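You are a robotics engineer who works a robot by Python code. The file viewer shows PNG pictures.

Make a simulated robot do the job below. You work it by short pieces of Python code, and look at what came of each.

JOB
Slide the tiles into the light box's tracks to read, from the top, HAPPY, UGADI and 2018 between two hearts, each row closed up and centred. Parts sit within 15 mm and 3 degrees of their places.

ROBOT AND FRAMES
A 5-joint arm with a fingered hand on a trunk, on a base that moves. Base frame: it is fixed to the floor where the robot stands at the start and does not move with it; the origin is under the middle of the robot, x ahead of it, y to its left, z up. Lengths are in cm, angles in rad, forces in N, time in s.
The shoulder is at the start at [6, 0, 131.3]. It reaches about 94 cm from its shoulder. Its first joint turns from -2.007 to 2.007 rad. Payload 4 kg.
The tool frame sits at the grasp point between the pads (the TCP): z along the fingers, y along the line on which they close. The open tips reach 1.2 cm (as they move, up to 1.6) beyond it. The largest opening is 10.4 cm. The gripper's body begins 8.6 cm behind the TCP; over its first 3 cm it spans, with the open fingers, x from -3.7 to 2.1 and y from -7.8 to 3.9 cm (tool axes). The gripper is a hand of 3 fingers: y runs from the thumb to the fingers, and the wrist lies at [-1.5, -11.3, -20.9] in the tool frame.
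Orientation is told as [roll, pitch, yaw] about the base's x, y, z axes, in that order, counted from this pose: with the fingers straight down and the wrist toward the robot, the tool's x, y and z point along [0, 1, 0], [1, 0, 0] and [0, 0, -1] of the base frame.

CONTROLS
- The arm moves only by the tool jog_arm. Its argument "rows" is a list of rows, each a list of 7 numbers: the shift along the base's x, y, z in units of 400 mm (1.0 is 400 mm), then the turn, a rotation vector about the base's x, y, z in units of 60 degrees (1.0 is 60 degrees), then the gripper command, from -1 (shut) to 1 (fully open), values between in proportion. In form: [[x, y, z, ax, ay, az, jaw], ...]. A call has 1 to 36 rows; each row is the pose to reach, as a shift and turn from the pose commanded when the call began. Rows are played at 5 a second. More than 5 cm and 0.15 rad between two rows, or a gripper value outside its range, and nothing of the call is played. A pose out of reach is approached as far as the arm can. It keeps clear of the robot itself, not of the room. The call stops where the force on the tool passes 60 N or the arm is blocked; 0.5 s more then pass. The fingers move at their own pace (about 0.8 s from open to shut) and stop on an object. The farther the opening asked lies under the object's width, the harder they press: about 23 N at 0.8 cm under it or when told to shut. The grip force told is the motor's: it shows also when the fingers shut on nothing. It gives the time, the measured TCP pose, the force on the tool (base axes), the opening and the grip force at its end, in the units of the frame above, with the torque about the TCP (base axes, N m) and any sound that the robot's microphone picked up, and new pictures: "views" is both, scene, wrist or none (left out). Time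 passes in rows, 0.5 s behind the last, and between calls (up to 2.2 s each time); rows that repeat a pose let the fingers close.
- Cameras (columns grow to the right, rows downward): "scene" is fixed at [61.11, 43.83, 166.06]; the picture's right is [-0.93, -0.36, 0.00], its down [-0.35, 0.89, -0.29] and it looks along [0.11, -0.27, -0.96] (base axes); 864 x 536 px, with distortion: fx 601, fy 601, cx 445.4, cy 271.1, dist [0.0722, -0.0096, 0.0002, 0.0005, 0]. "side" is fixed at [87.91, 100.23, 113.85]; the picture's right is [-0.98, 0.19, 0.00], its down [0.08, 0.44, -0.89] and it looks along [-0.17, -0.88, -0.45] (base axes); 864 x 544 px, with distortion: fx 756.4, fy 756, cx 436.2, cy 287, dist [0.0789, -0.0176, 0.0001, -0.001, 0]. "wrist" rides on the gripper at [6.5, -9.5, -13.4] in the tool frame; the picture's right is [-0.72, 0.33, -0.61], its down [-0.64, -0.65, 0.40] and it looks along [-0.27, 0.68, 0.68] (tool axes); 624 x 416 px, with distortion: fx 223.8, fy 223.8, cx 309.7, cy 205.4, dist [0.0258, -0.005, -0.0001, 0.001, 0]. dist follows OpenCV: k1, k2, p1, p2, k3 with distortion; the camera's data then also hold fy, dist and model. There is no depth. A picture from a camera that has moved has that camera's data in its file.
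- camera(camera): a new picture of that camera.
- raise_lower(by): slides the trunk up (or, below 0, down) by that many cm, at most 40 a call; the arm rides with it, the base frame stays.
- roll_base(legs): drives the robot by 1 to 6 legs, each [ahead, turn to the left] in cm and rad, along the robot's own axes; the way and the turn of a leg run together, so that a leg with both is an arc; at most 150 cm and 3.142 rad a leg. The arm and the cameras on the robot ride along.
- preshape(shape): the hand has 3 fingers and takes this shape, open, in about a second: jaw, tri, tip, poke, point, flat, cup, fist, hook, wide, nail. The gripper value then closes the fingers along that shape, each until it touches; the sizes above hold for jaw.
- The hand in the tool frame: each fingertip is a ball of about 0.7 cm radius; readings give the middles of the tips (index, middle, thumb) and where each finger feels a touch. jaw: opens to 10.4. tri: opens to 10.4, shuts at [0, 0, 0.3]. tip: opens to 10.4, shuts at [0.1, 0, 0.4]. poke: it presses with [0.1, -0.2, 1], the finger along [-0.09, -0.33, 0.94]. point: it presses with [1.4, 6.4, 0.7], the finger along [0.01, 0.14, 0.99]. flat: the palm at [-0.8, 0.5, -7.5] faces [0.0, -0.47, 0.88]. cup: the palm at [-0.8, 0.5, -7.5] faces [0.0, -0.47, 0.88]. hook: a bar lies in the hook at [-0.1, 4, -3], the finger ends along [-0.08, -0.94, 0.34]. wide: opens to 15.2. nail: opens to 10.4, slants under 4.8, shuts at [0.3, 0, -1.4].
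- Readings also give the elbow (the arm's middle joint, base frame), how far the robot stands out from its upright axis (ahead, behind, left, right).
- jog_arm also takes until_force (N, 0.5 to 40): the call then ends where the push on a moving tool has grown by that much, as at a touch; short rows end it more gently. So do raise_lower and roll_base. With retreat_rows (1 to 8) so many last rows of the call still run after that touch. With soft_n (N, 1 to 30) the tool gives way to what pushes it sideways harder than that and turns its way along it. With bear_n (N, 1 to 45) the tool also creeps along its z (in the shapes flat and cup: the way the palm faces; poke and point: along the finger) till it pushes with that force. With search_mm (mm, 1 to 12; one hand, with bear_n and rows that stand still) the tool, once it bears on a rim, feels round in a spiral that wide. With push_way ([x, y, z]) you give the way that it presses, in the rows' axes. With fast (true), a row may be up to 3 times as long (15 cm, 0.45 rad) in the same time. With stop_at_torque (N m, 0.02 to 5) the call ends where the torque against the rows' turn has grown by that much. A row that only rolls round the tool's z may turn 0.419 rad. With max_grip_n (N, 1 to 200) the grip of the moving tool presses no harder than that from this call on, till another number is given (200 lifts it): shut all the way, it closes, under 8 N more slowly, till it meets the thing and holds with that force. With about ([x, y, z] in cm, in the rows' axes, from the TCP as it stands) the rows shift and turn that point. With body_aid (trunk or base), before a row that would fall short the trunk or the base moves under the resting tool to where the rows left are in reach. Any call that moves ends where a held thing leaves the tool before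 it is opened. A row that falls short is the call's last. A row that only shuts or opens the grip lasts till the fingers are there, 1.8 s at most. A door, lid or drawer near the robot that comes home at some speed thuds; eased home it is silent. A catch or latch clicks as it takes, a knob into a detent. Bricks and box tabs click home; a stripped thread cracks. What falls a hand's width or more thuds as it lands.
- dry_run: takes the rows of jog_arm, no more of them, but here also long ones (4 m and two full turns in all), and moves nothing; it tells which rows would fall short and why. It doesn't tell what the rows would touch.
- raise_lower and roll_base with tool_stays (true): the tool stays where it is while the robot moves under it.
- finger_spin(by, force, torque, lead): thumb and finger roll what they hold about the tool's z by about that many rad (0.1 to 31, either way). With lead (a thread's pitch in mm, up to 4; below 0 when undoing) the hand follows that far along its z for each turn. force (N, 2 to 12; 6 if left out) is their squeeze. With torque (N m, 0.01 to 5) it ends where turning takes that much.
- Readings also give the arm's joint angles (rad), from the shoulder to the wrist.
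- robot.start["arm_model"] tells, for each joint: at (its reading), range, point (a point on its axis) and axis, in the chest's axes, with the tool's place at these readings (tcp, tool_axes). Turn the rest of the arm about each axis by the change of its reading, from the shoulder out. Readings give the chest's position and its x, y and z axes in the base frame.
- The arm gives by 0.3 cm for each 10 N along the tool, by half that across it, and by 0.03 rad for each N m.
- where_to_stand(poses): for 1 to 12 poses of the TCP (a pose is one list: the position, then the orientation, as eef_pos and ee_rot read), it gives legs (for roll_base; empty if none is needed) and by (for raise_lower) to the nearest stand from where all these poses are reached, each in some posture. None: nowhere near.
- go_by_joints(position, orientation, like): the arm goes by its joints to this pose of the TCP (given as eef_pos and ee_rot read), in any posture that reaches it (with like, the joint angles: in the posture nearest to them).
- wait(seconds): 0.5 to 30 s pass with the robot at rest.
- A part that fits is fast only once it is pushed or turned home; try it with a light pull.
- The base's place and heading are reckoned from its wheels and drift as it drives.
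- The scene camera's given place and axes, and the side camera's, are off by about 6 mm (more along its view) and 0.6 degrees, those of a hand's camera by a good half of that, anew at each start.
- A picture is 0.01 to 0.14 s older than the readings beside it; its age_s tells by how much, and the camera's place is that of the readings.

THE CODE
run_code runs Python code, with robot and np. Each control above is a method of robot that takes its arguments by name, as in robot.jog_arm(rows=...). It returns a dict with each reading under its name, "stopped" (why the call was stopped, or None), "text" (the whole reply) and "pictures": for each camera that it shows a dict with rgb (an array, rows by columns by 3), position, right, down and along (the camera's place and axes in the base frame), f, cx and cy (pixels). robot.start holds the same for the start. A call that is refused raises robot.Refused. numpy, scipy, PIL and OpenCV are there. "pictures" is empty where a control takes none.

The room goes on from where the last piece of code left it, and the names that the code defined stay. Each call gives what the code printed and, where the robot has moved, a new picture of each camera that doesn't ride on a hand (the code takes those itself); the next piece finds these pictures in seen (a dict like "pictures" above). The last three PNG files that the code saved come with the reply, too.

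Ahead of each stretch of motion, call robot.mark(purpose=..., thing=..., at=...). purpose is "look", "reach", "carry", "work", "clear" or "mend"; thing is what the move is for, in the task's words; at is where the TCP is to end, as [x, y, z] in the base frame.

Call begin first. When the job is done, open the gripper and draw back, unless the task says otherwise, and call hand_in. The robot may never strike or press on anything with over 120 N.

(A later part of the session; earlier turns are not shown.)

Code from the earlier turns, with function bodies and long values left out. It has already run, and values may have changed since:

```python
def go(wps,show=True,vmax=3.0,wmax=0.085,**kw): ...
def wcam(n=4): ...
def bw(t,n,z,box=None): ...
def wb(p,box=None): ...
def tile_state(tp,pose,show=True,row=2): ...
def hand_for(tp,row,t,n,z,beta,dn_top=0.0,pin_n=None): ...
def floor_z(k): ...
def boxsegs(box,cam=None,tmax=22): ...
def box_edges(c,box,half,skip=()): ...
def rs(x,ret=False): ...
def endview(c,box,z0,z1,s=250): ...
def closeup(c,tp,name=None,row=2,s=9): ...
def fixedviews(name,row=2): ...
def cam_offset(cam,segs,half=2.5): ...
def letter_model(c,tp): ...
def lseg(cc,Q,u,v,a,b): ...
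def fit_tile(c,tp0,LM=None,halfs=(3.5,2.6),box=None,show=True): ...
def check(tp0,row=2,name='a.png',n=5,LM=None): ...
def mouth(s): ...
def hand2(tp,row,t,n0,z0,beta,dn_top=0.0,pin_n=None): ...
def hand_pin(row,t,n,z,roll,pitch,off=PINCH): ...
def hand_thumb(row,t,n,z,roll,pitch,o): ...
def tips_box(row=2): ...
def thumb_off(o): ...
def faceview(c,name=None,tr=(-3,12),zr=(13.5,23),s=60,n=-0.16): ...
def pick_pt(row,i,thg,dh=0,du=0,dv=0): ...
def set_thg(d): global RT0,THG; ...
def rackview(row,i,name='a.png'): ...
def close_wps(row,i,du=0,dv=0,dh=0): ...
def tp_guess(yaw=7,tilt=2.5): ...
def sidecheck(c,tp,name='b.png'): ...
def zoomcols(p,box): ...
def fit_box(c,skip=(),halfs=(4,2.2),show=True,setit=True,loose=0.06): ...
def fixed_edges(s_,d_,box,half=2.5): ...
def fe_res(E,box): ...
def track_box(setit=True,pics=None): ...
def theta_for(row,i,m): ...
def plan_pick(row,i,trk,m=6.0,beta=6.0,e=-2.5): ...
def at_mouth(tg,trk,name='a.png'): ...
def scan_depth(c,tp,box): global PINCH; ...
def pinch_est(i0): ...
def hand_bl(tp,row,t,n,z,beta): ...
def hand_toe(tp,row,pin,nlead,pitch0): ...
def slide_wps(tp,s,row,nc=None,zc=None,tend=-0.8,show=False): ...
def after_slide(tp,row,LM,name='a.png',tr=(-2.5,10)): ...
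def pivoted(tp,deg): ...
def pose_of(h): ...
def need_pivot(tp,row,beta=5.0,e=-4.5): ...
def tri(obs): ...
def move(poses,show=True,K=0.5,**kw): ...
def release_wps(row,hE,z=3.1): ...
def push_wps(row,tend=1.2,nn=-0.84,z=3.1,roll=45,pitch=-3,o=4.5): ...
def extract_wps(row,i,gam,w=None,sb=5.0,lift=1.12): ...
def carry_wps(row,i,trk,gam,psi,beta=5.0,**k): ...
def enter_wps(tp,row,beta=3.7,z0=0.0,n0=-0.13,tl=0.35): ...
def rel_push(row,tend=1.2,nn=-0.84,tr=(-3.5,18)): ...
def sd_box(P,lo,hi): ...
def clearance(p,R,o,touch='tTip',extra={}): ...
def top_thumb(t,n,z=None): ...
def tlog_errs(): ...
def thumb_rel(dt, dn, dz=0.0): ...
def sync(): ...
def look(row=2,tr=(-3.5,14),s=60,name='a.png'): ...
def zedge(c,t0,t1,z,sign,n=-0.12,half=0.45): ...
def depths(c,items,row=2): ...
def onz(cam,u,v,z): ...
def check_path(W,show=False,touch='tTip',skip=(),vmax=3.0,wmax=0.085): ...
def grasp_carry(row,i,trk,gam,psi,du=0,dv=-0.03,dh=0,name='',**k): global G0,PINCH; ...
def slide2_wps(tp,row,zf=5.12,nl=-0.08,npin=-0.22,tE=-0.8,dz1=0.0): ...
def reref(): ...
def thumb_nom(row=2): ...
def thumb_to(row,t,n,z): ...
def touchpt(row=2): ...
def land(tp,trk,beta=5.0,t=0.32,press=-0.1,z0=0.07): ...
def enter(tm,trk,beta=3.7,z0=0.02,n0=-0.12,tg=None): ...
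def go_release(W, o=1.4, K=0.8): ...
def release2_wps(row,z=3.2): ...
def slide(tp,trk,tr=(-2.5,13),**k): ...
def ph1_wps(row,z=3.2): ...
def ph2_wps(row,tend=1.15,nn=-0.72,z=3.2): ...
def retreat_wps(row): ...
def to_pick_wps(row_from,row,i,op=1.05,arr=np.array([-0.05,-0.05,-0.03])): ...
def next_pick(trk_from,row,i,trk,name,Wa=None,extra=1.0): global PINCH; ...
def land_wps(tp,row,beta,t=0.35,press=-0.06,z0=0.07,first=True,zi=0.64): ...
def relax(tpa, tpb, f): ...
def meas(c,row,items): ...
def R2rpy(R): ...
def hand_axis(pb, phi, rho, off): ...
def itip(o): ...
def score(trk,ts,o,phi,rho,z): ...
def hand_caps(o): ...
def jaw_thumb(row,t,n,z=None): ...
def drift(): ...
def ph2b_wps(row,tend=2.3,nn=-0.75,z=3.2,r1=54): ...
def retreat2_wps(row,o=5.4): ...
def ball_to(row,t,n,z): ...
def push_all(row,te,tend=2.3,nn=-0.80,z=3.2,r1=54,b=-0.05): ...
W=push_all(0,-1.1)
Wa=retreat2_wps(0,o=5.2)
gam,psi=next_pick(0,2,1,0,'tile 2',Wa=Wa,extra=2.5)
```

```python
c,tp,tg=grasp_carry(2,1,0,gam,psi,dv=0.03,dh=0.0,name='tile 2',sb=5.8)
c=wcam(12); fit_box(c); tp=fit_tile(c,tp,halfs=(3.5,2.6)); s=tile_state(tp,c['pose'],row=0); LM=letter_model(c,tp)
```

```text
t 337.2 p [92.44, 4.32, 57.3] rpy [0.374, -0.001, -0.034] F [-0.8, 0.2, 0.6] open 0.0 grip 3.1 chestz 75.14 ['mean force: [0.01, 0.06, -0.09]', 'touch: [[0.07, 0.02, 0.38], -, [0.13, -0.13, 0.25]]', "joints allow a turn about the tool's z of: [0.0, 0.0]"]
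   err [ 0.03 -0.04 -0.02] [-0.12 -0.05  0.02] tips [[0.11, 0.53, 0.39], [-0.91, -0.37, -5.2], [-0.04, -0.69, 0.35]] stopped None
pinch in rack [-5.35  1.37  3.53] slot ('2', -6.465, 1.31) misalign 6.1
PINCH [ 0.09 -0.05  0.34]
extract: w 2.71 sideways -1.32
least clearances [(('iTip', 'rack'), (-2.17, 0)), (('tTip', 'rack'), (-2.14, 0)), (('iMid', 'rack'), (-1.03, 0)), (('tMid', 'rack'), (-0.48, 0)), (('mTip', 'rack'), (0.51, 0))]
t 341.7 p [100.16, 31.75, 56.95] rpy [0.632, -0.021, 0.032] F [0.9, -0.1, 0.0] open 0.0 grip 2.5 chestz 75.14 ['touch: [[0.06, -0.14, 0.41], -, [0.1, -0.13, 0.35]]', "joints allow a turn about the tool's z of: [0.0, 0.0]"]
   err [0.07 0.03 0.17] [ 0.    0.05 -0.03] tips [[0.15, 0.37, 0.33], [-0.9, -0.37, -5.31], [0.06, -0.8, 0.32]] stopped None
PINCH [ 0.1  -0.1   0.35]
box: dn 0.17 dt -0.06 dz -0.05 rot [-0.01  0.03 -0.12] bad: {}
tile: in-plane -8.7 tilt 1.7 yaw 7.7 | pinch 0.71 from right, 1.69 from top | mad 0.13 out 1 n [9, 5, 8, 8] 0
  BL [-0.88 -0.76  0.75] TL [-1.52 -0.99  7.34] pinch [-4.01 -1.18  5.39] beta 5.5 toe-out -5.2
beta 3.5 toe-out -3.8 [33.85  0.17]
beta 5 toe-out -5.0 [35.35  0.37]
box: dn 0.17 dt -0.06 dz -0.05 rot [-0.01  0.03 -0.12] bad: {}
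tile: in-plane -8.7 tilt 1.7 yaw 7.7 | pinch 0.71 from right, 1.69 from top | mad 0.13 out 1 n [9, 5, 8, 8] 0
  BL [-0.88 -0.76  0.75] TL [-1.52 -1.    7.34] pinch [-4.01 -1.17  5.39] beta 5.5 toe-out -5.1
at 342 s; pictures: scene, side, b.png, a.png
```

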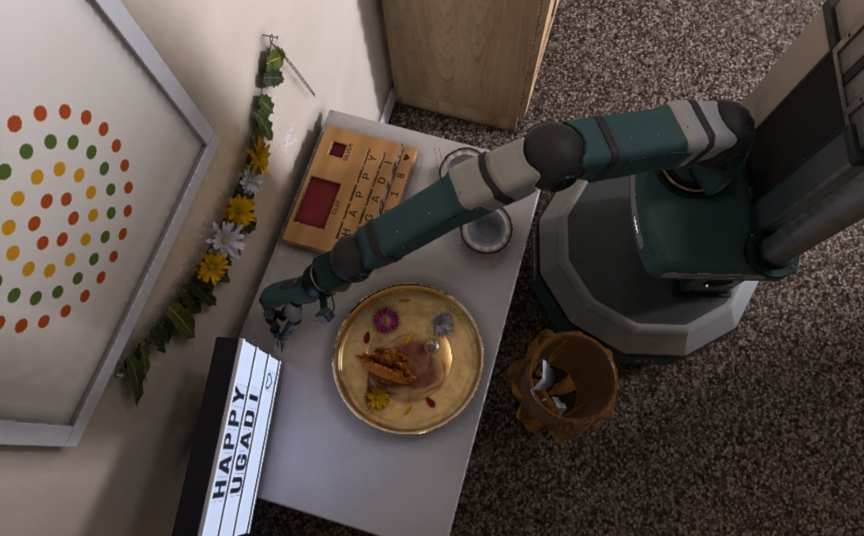

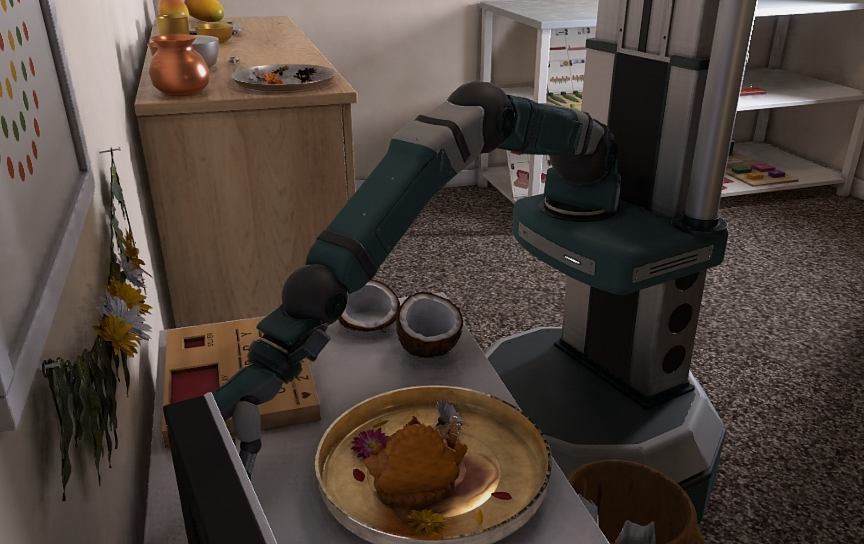

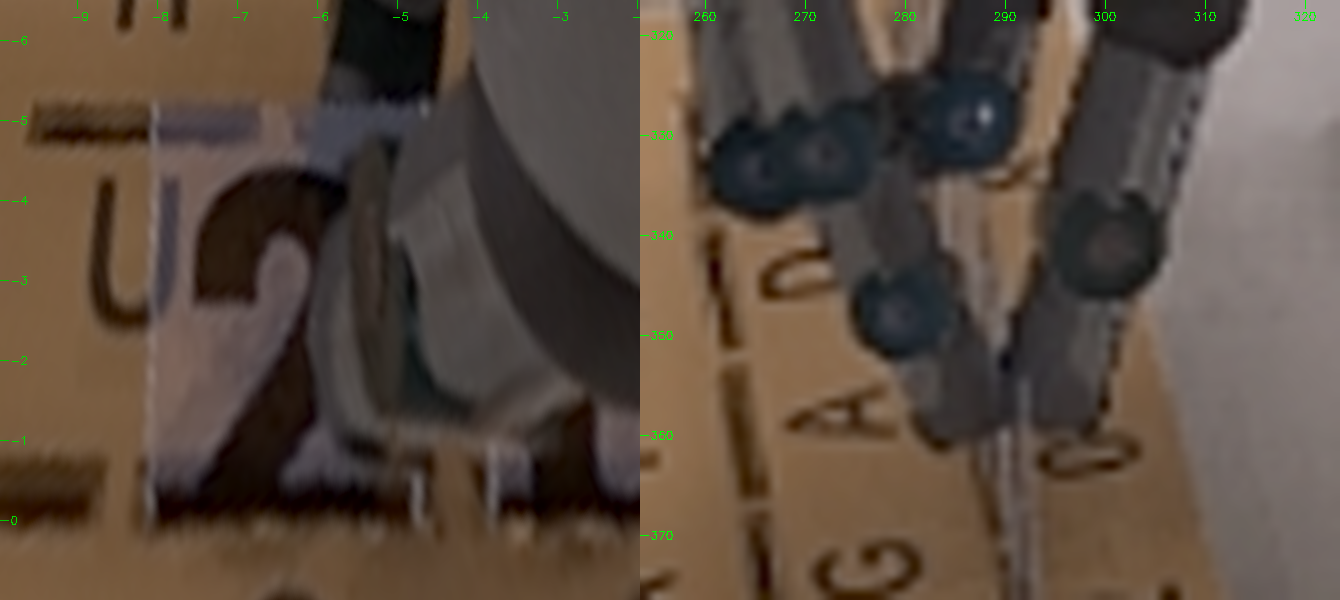

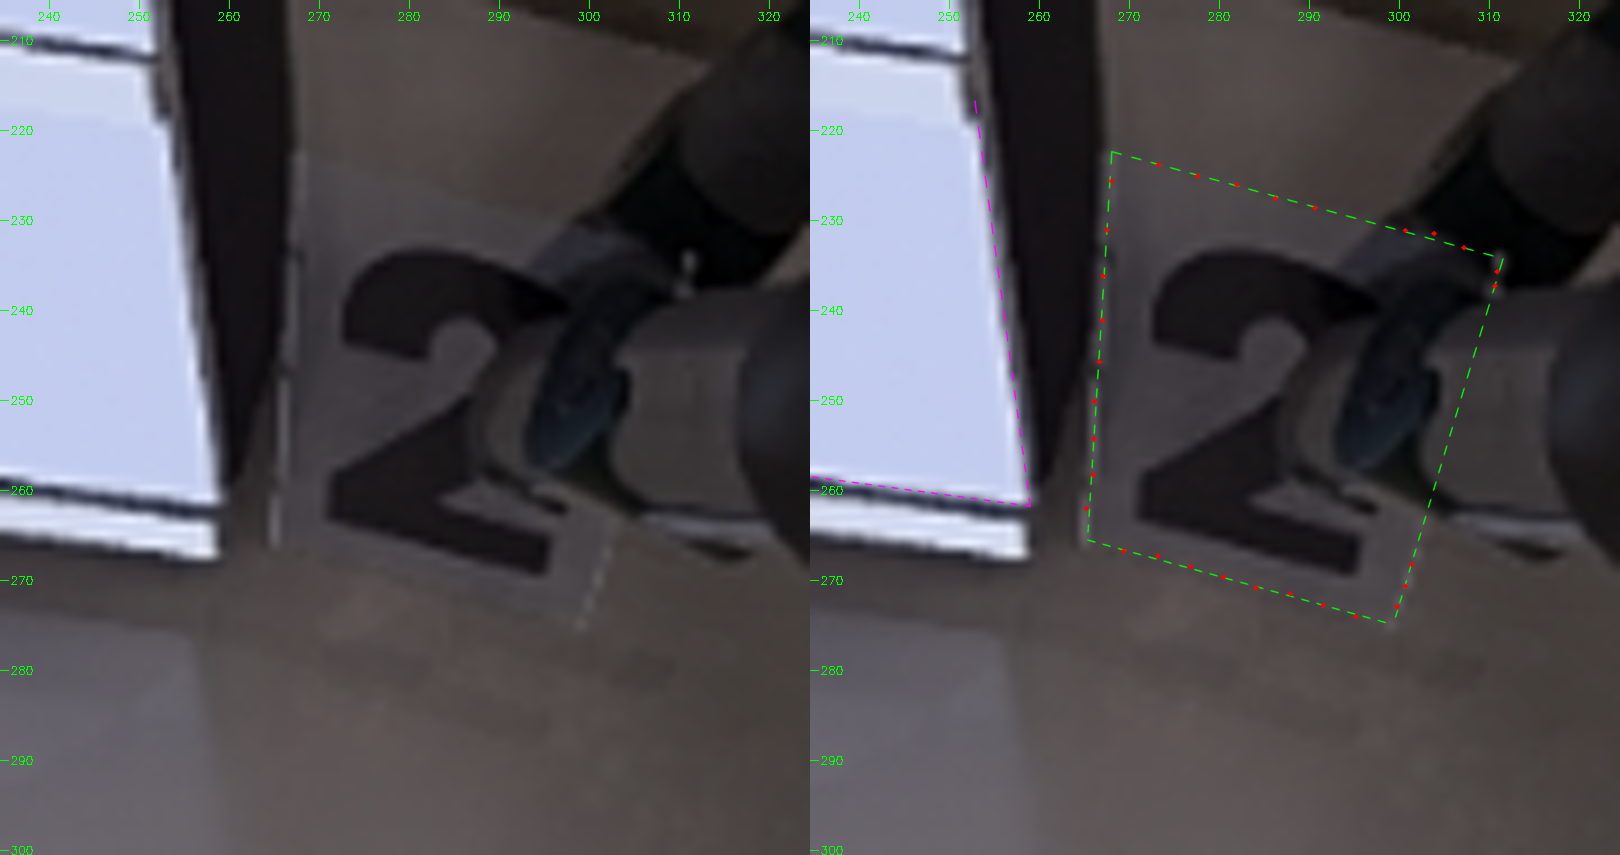

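```python
def land0(tp,beta=4.8,t=0.34,press=-0.09,z0=0.13):
    r=go(land_wps(tp,0,beta,t=t,press=press,z0=z0,zi=0.72),until_force=4,K=0.8)
    c,tp1,s=check(tp,0,'a.png',LM=LM,n=8); print(mouth(s)); return c,tp1,s
c,tp1,s=land0(tp)
```

```text
t 344.1 p [100.67, 33.3, 56.44] rpy [0.617, 0.007, 0.037] F [1.2, -1.3, 1.6] open 0.0 grip 3.1 chestz 75.15 ['touch: [[0.09, 0.0, 0.4], -, [0.19, -0.23, 0.41]]', "joints allow a turn about the tool's z of: [0.0, 0.0]"]
   err [-0.02  0.06 -0.02] [ 0.2   0.08 -0.16] tips [[0.15, 0.37, 0.33], [-0.9, -0.37, -5.31], [0.06, -0.8, 0.32]] stopped None
box: dn 0.11 dt 0.05 dz -0.06 rot [-0.03  0.03 -0.1 ] bad: {}
tile: in-plane -6.9 tilt 1.8 yaw 11.1 | pinch 0.72 from right, 1.74 from top | mad 0.05 out 1 n [0, 5, 8, 6] 28
  BL [ 0.47 -0.12  0.31] TL [-0.3  -0.19  6.88] pinch [-2.74 -0.25  4.84] beta 6.7 toe-out -1.6
(array([ 0.  , -0.13,  0.25]), array([ 0.  , -0.19,  6.92]))
at 344 s; pictures: scene, side, a.png
```

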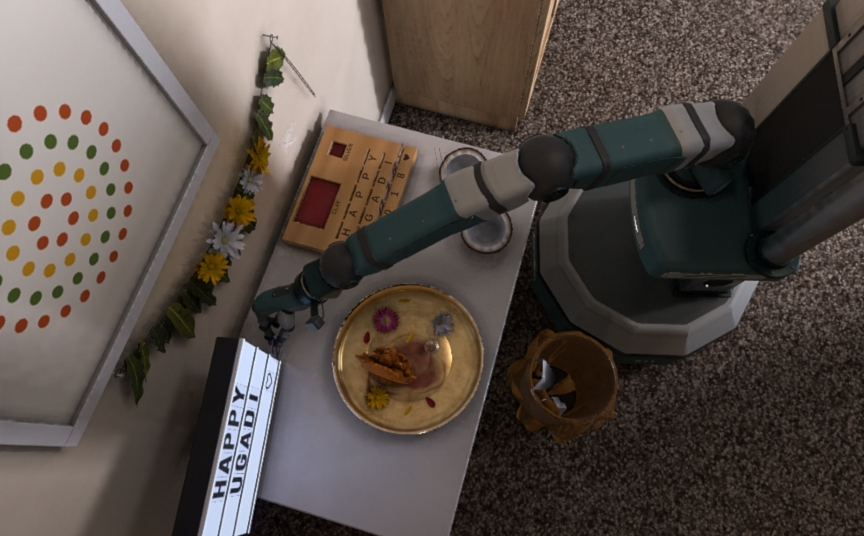

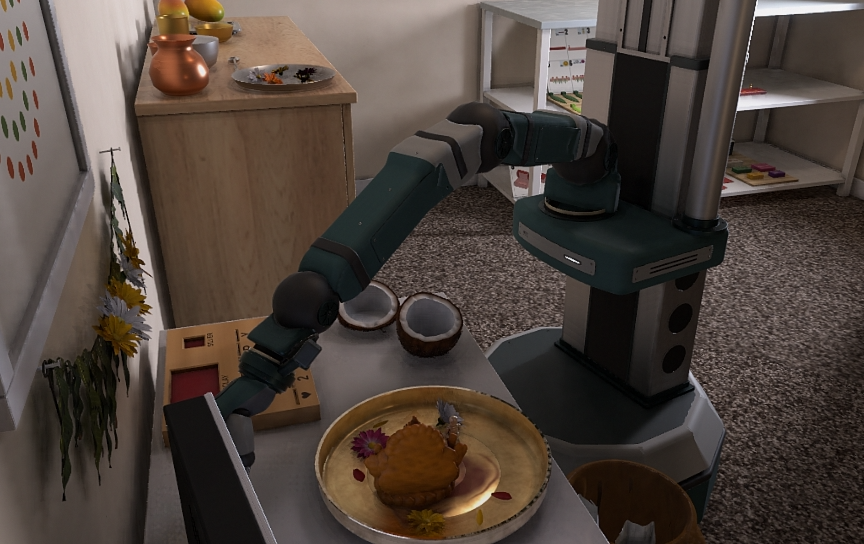

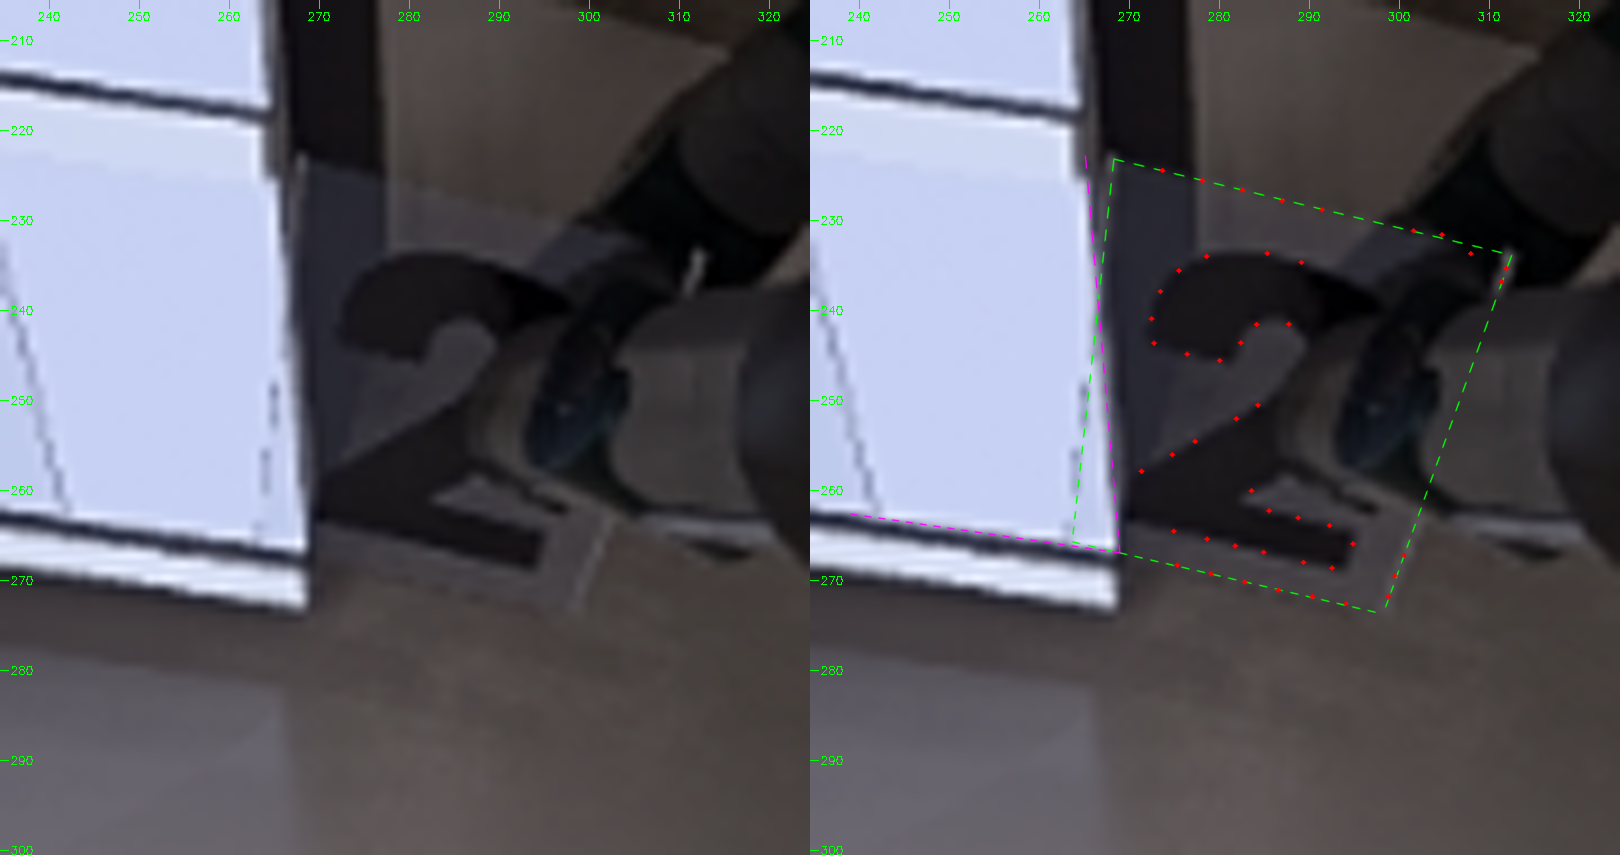

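```python
tm=0.55*tp+0.45*tp1
We=enter_wps(tm,0,beta=4.0,z0=0.25,n0=-0.15,tl=0.38)
r=go(We,until_force=4,K=0.8)
c,tp2,s=check(tm,0,'a.png',LM=LM,n=8); print(mouth(s)); faceview(c,'b.png',tr=(-4,7),zr=(floor_z(0)-1,floor_z(0)+7.7),s=90,n=-0.12);
```

```text
t 345.4 p [100.48, 33.91, 56.39] rpy [0.584, 0.01, 0.066] F [-1.6, -1.0, 1.8] open 0.0 grip 2.7 chestz 75.14 ['touch: [[0.05, -0.06, 0.44], -, [0.17, -0.22, 0.41]]', "joints allow a turn about the tool's z of: [0.0, 0.0]"]
   err [-0.05  0.04 -0.2 ] [-0.04  0.11 -0.02] tips [[0.15, 0.37, 0.33], [-0.9, -0.37, -5.31], [0.07, -0.69, 0.3]] stopped None
box: dn 0.04 dt 0.01 dz -0.11 rot [-0.08  0.04 -0.08] bad: {'face2': 0.41}
tile: in-plane -6.2 tilt 1.8 yaw 10.6 | pinch 0.78 from right, 1.79 from top | mad 0.06 out 1 n [0, 5, 7, 5] 22
  BL [ 1.02 -0.15  0.32] TL [ 0.37 -0.15  6.91] pinch [-2.06 -0.17  4.87] beta 5.6 toe-out -0.5
(array([ 0.  , -0.16,  0.22]), array([ 0.  , -0.15,  6.87]))
at 345 s; pictures: scene, side, a.png, b.png
```

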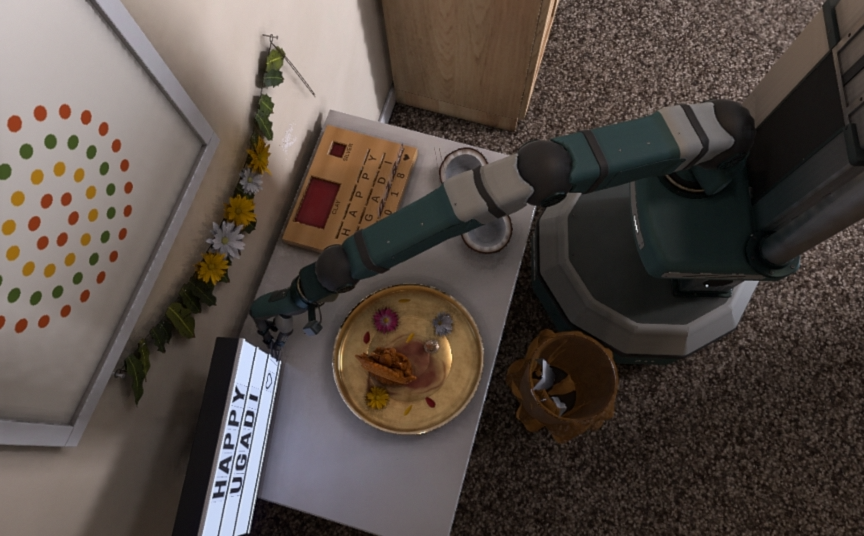

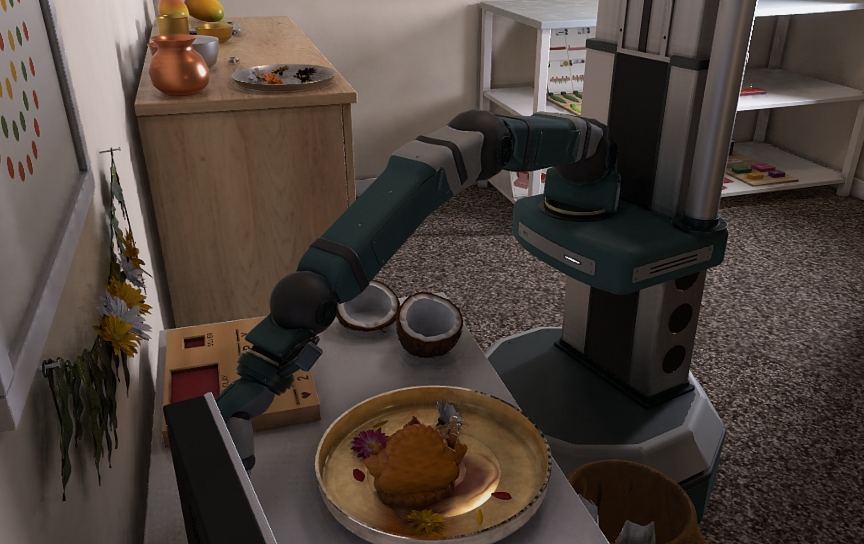

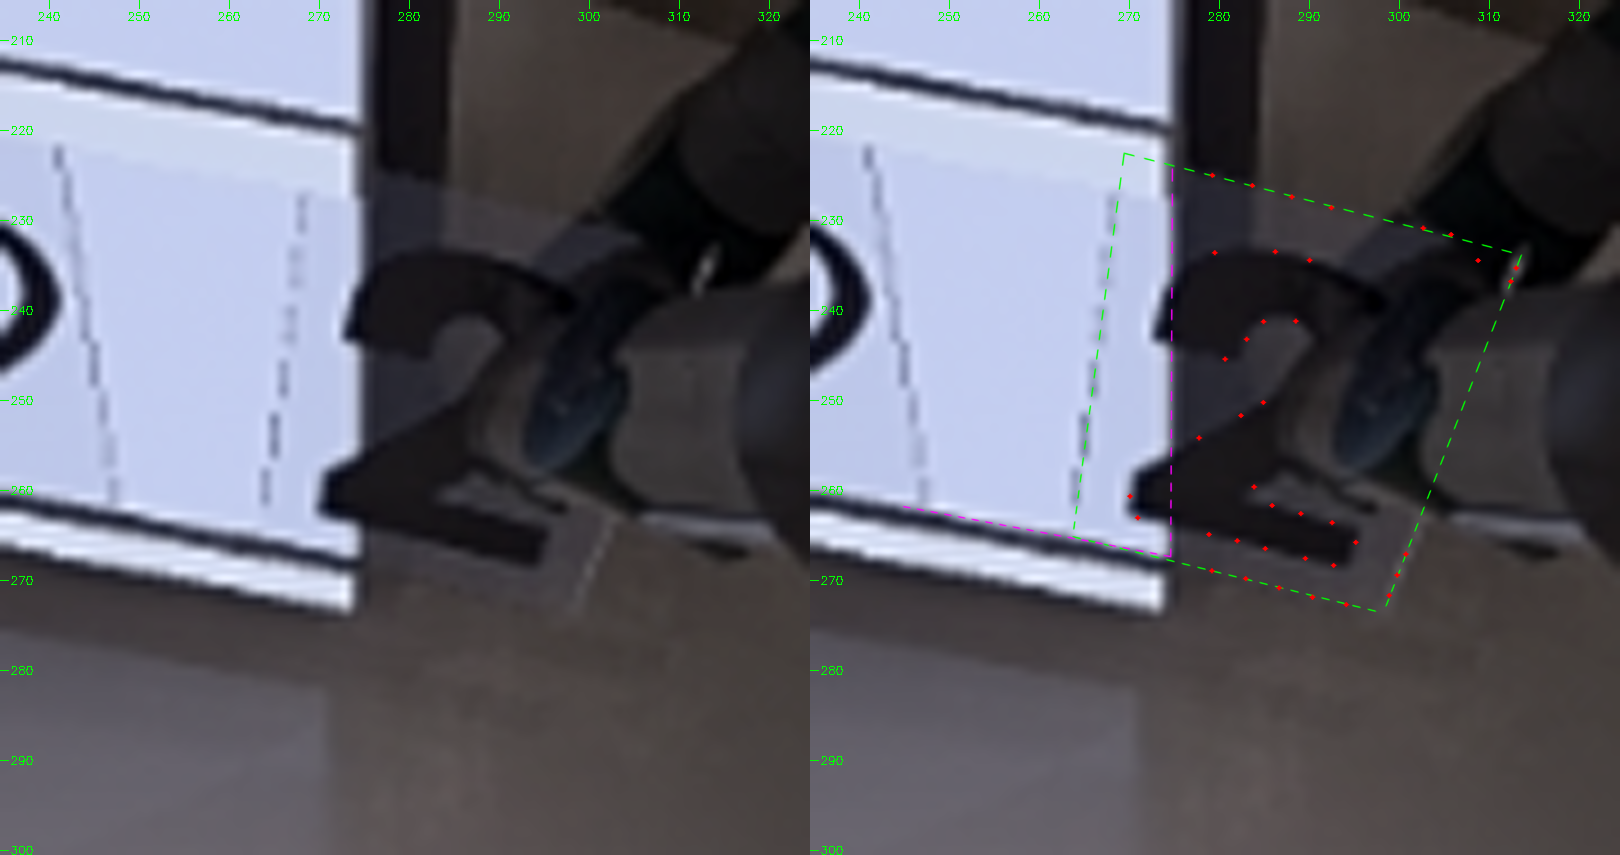

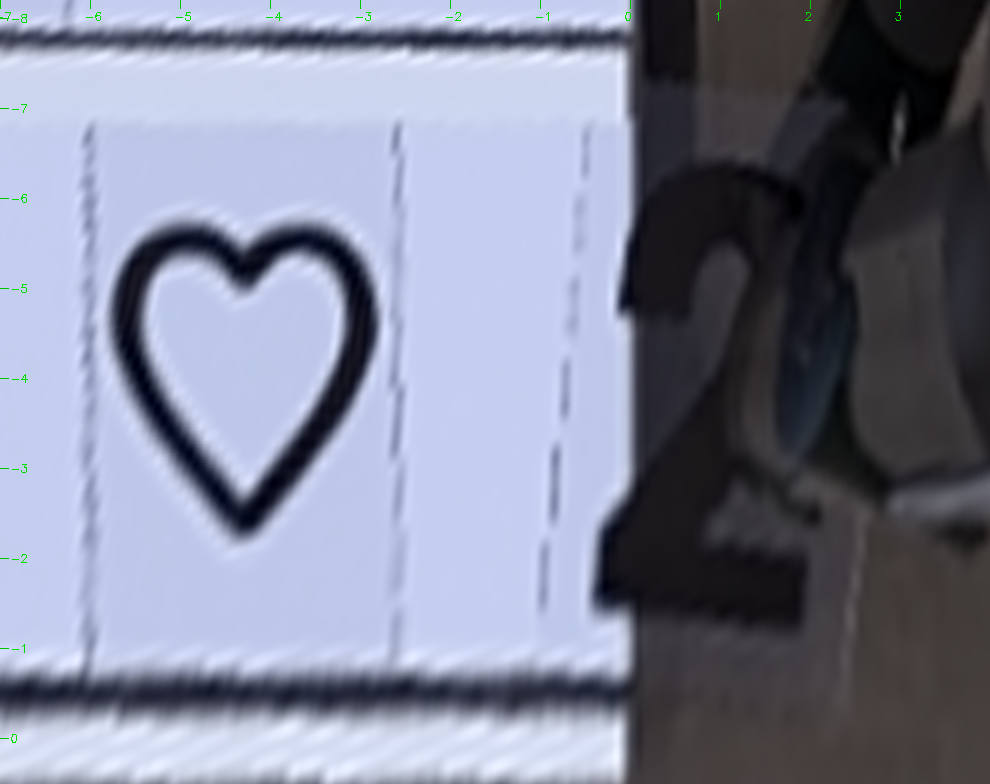

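```python
out=slide(relax(tp,tp2,0.55),0,nl=-0.13,npin=-0.22,zf=5.38,tE=-0.82,dz1=0.12)
```

```text
BL [ 1.47 -0.13  0.47] TL [ 0.81 -0.13  7.06] pinch [-1.61 -0.26  5.01] beta 5.7 toe-out -2.8
  BL [ 2.22 -0.13  0.52] TL [ 1.61 -0.13  7.11] pinch [-0.82 -0.22  5.09] beta 5.3 toe-out -2.0
t 346.8 p [100.14, 35.14, 56.65] rpy [0.597, 0.012, 0.069] F [-0.4, -1.3, 0.8] open 0.0 grip 2.3 chestz 75.14 ['touch: [[0.18, 0.02, 0.38], -, [0.25, -0.15, 0.37]]', "joints allow a turn about the tool's z of: [0.0, 0.0]"]
   err [-0.02  0.03  0.  ] [-0.23  0.1   0.1 ] tips [[0.15, 0.37, 0.33], [-0.9, -0.37, -5.31], [0.07, -0.69, 0.3]] stopped None
box: dn 0.11 dt 0.04 dz -0.05 rot [-0.06  0.08 -0.08] bad: {}
tile: in-plane -12.5 tilt 1.0 yaw 8.3 | pinch 0.78 from right, 1.81 from top | mad 0.08 out 0 n [0, 5, 3, 3] 23
  BL [ 1.8  -0.14  0.23] TL [ 1.78 -0.17  6.85] pinch [-0.82 -0.29  5.03] beta 0.2 toe-out -2.7
(array([ 0.  , -0.22,  0.22]), array([ 0.  , -0.26,  6.84]))
at 347 s; pictures: scene, side, a.png
```

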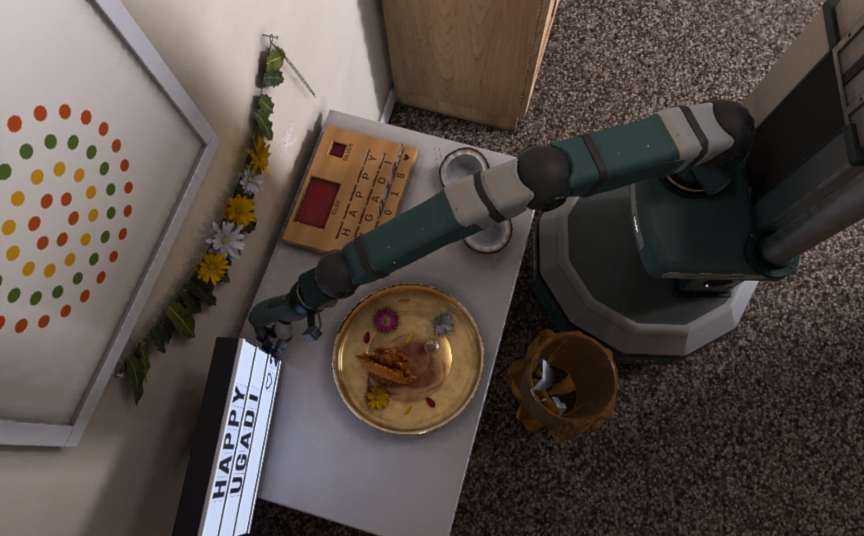

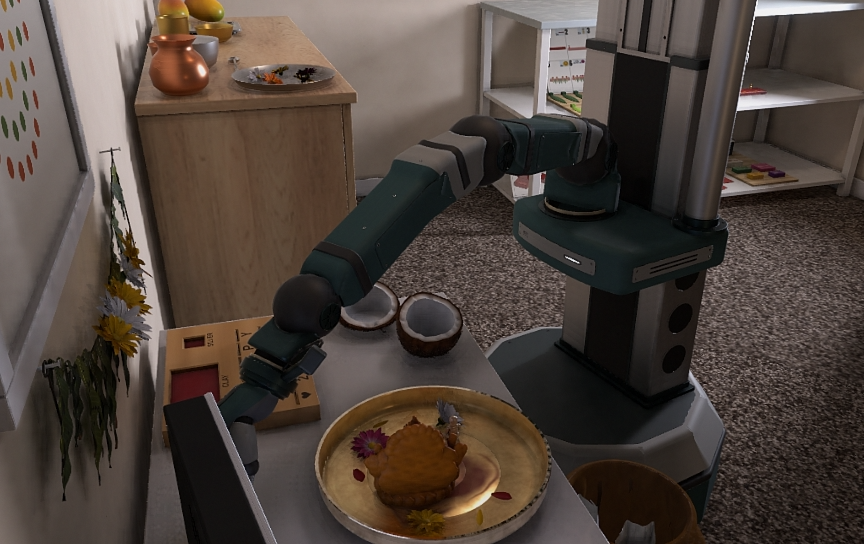

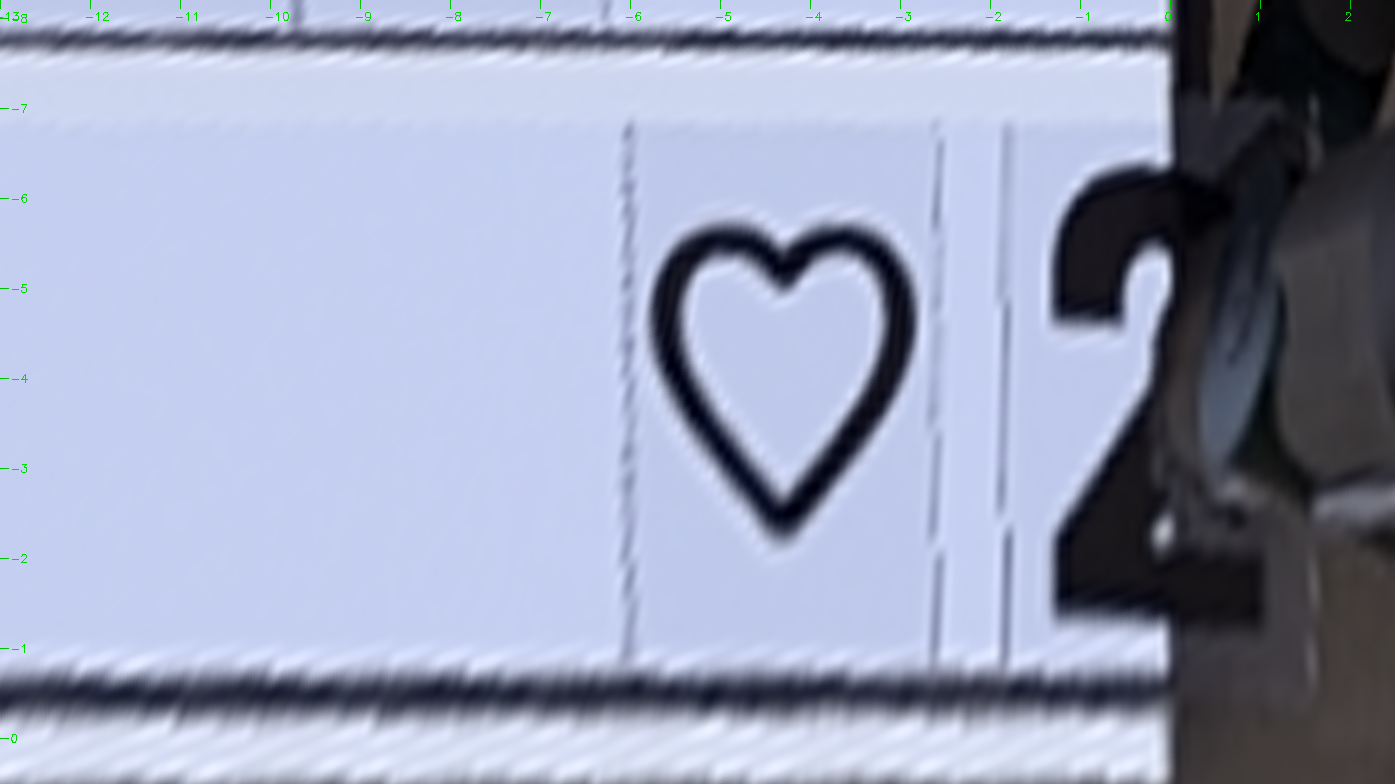

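```python
W=release2_wps(0); check_path(W)
robot.mark(purpose='clear',thing='tile 2',at=list(map(float,W[-1][0])))
r=go_release(W); c=look(0,tr=(-4,12),s=65)
```

```text
least clearances [(('iTip', 'body'), (0.95, 0)), (('tTip', 'rail1'), (1.55, 0)), (('iMid', 'body'), (1.76, 0)), (('tTip', 'body'), (1.83, 0)), (('iTip', 'rail1'), (1.9, 0))]
t 349.9 p [103.97, 33.19, 55.07] rpy [0.782, -0.053, -0.059] F [0.0, 0.2, -0.4] open 4.42 grip 0.1 chestz 75.14 ["joints allow a turn about the tool's z of: [0.0, 0.0]"]
   err [0.19 0.08 0.14] rows 7 time 3.1 None
box: dn 0.07 dt 0.02 dz -0.10 rot [-0.08  0.05 -0.12] bad: {'back': -0.48}
[[-4.59  5.84  3.67]
 [-7.54  1.19  6.42]
 [-2.75  0.19  3.35]]
at 350 s; pictures: scene, side, a.png
```

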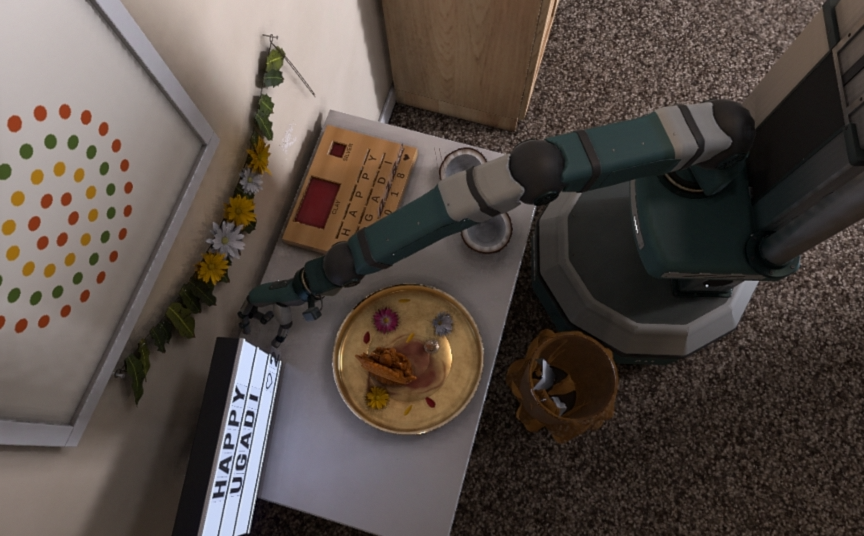

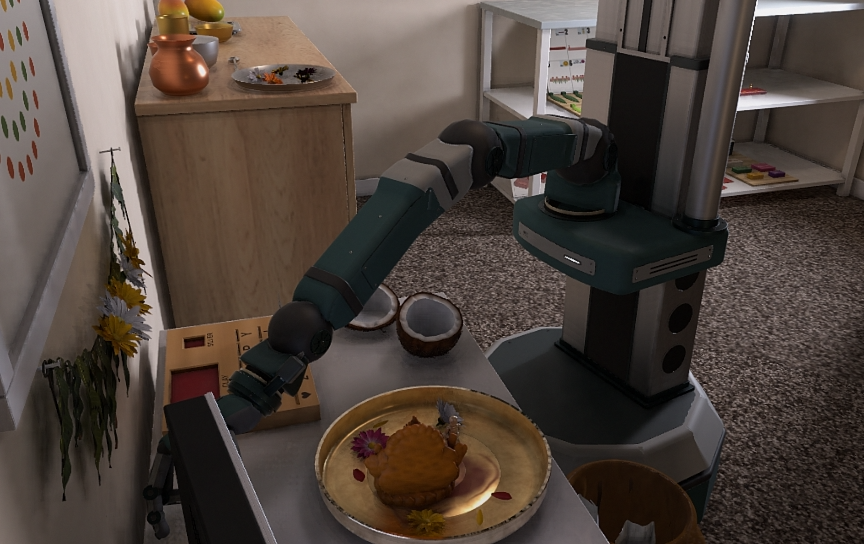

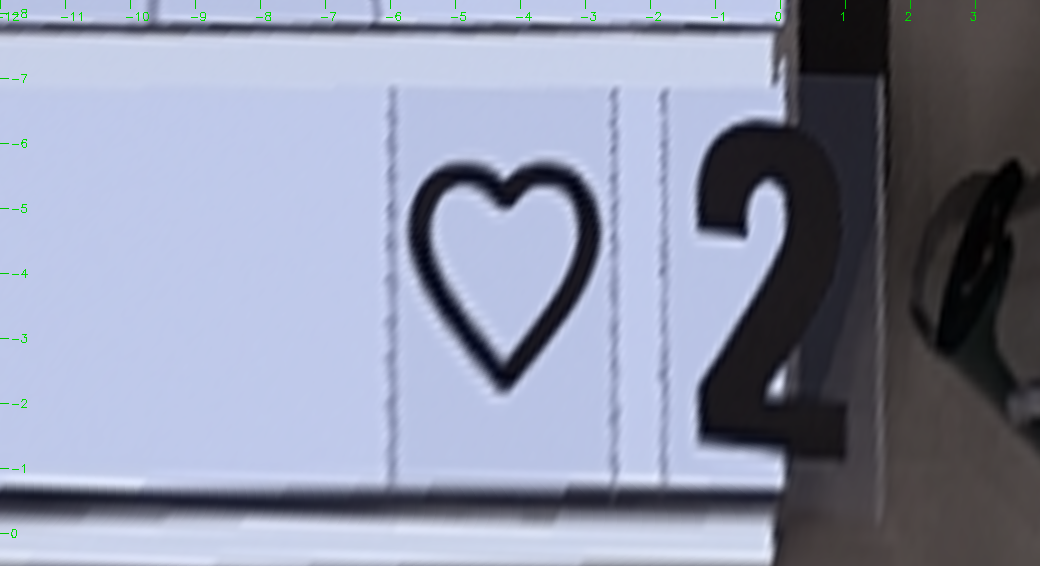

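```python
def ph1b(row,te,b=-0.06,z=3.2):
    return [(*hand_thumb(row,te-0.72,-0.08+b,z,45,-3,4.5),1),(*hand_thumb(row,(te-0.72-1.0)/2,-0.2+b,z,45,-3,4.5),1),(*hand_thumb(row,-1.0,-0.33+b,z,45,-3,4.5),2)]
W=ph1b(0,-1.55)
robot.mark(purpose='work',thing='tile 2',at=list(map(float,hand_thumb(0,2.3,-0.8,3.2,54,-3,4.5)[0])))
r=go(W,until_force=5,K=0.8); c=look(0,tr=(-4,12),s=65); print(touchpt(0),thumb_nom(0))
```

```text
t 351.3 p [102.75, 34.75, 54.81] rpy [0.791, -0.049, -0.044] F [-0.6, 0.4, 0.5] open 4.42 grip 0.2 chestz 75.14 ["joints allow a turn about the tool's z of: [0.0, 0.0]"]
   err [-0.21 -0.06 -0.04] [ 0.32  0.21 -0.23] tips [[0.05, 2.93, 0.36], [-0.9, -0.4, -4.73], [0.02, -3.02, 0.34]] stopped None
box: dn 0.03 dt -0.01 dz -0.16 rot [-0.08  0.16 -0.22] bad: {}
[[-2.7   5.19  3.51]
 [-5.76  0.59  6.23]
 [-0.95 -0.49  3.2 ]]
None [-0.96 -0.55  3.23]
at 351 s; pictures: scene, side, a.png
```

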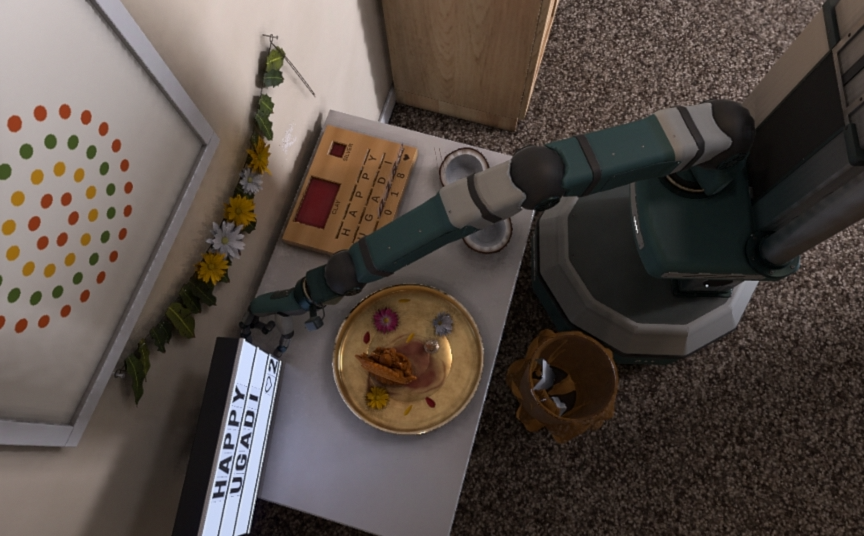

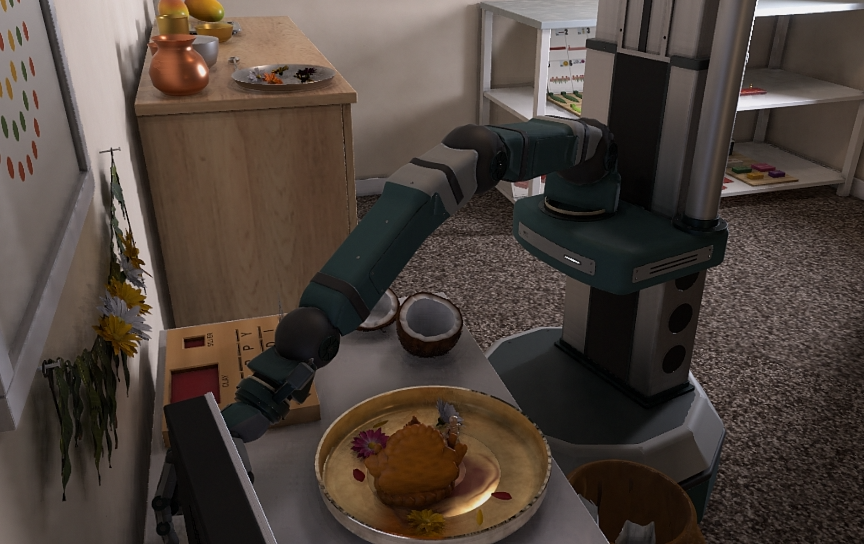

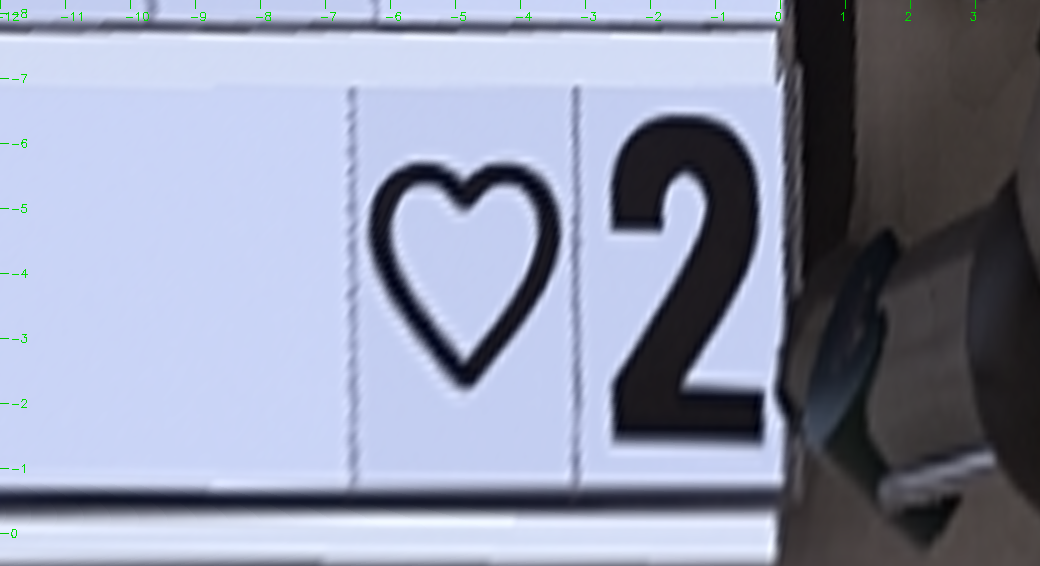

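```python
W=[(*hand_thumb(0,-0.55,-0.66,3.15,45,-3,4.5),1)]+ph2b_wps(0,nn=-0.76,z=3.1)[1:]; check_path(W)
r=go(W,until_force=5,K=0.8); c=look(0,tr=(-4,12),s=65); print(touchpt(0),thumb_nom(0))
```

```text
least clearances [(('iTip', 'body'), (0.45, 4)), (('tTip', 'body'), (0.84, 5)), (('iMid', 'body'), (0.93, 5)), (('wrist', 'idol'), (1.09, 5)), (('mTip', 'body'), (1.22, 5))]
t 353.1 p [101.82, 37.68, 54.72] rpy [0.942, -0.055, -0.076] F [-0.8, -0.5, 0.2] open 4.5 grip 0.0 chestz 75.14 ['touch: [-, -, [0.13, -2.37, 0.51]]', "joints allow a turn about the tool's z of: [0.0, 0.0]"]
   err [ 0.12 -0.05  0.06] [-0.03 -0.14 -0.02] tips [[0.05, 2.93, 0.36], [-0.9, -0.4, -4.73], [0.04, -3.22, 0.29]] stopped None
box: dn 0.16 dt -0.06 dz -0.02 rot [-0.03  0.06 -0.12] bad: {'back': -0.58}
[[ 0.33  4.88  3.33]
 [-2.94  0.07  5.36]
 [ 2.31 -0.94  3.02]]
[array([ 2.24, -0.06,  3.01])] [ 2.26 -0.8   3.01]
at 353 s; pictures: scene, side, a.png
```

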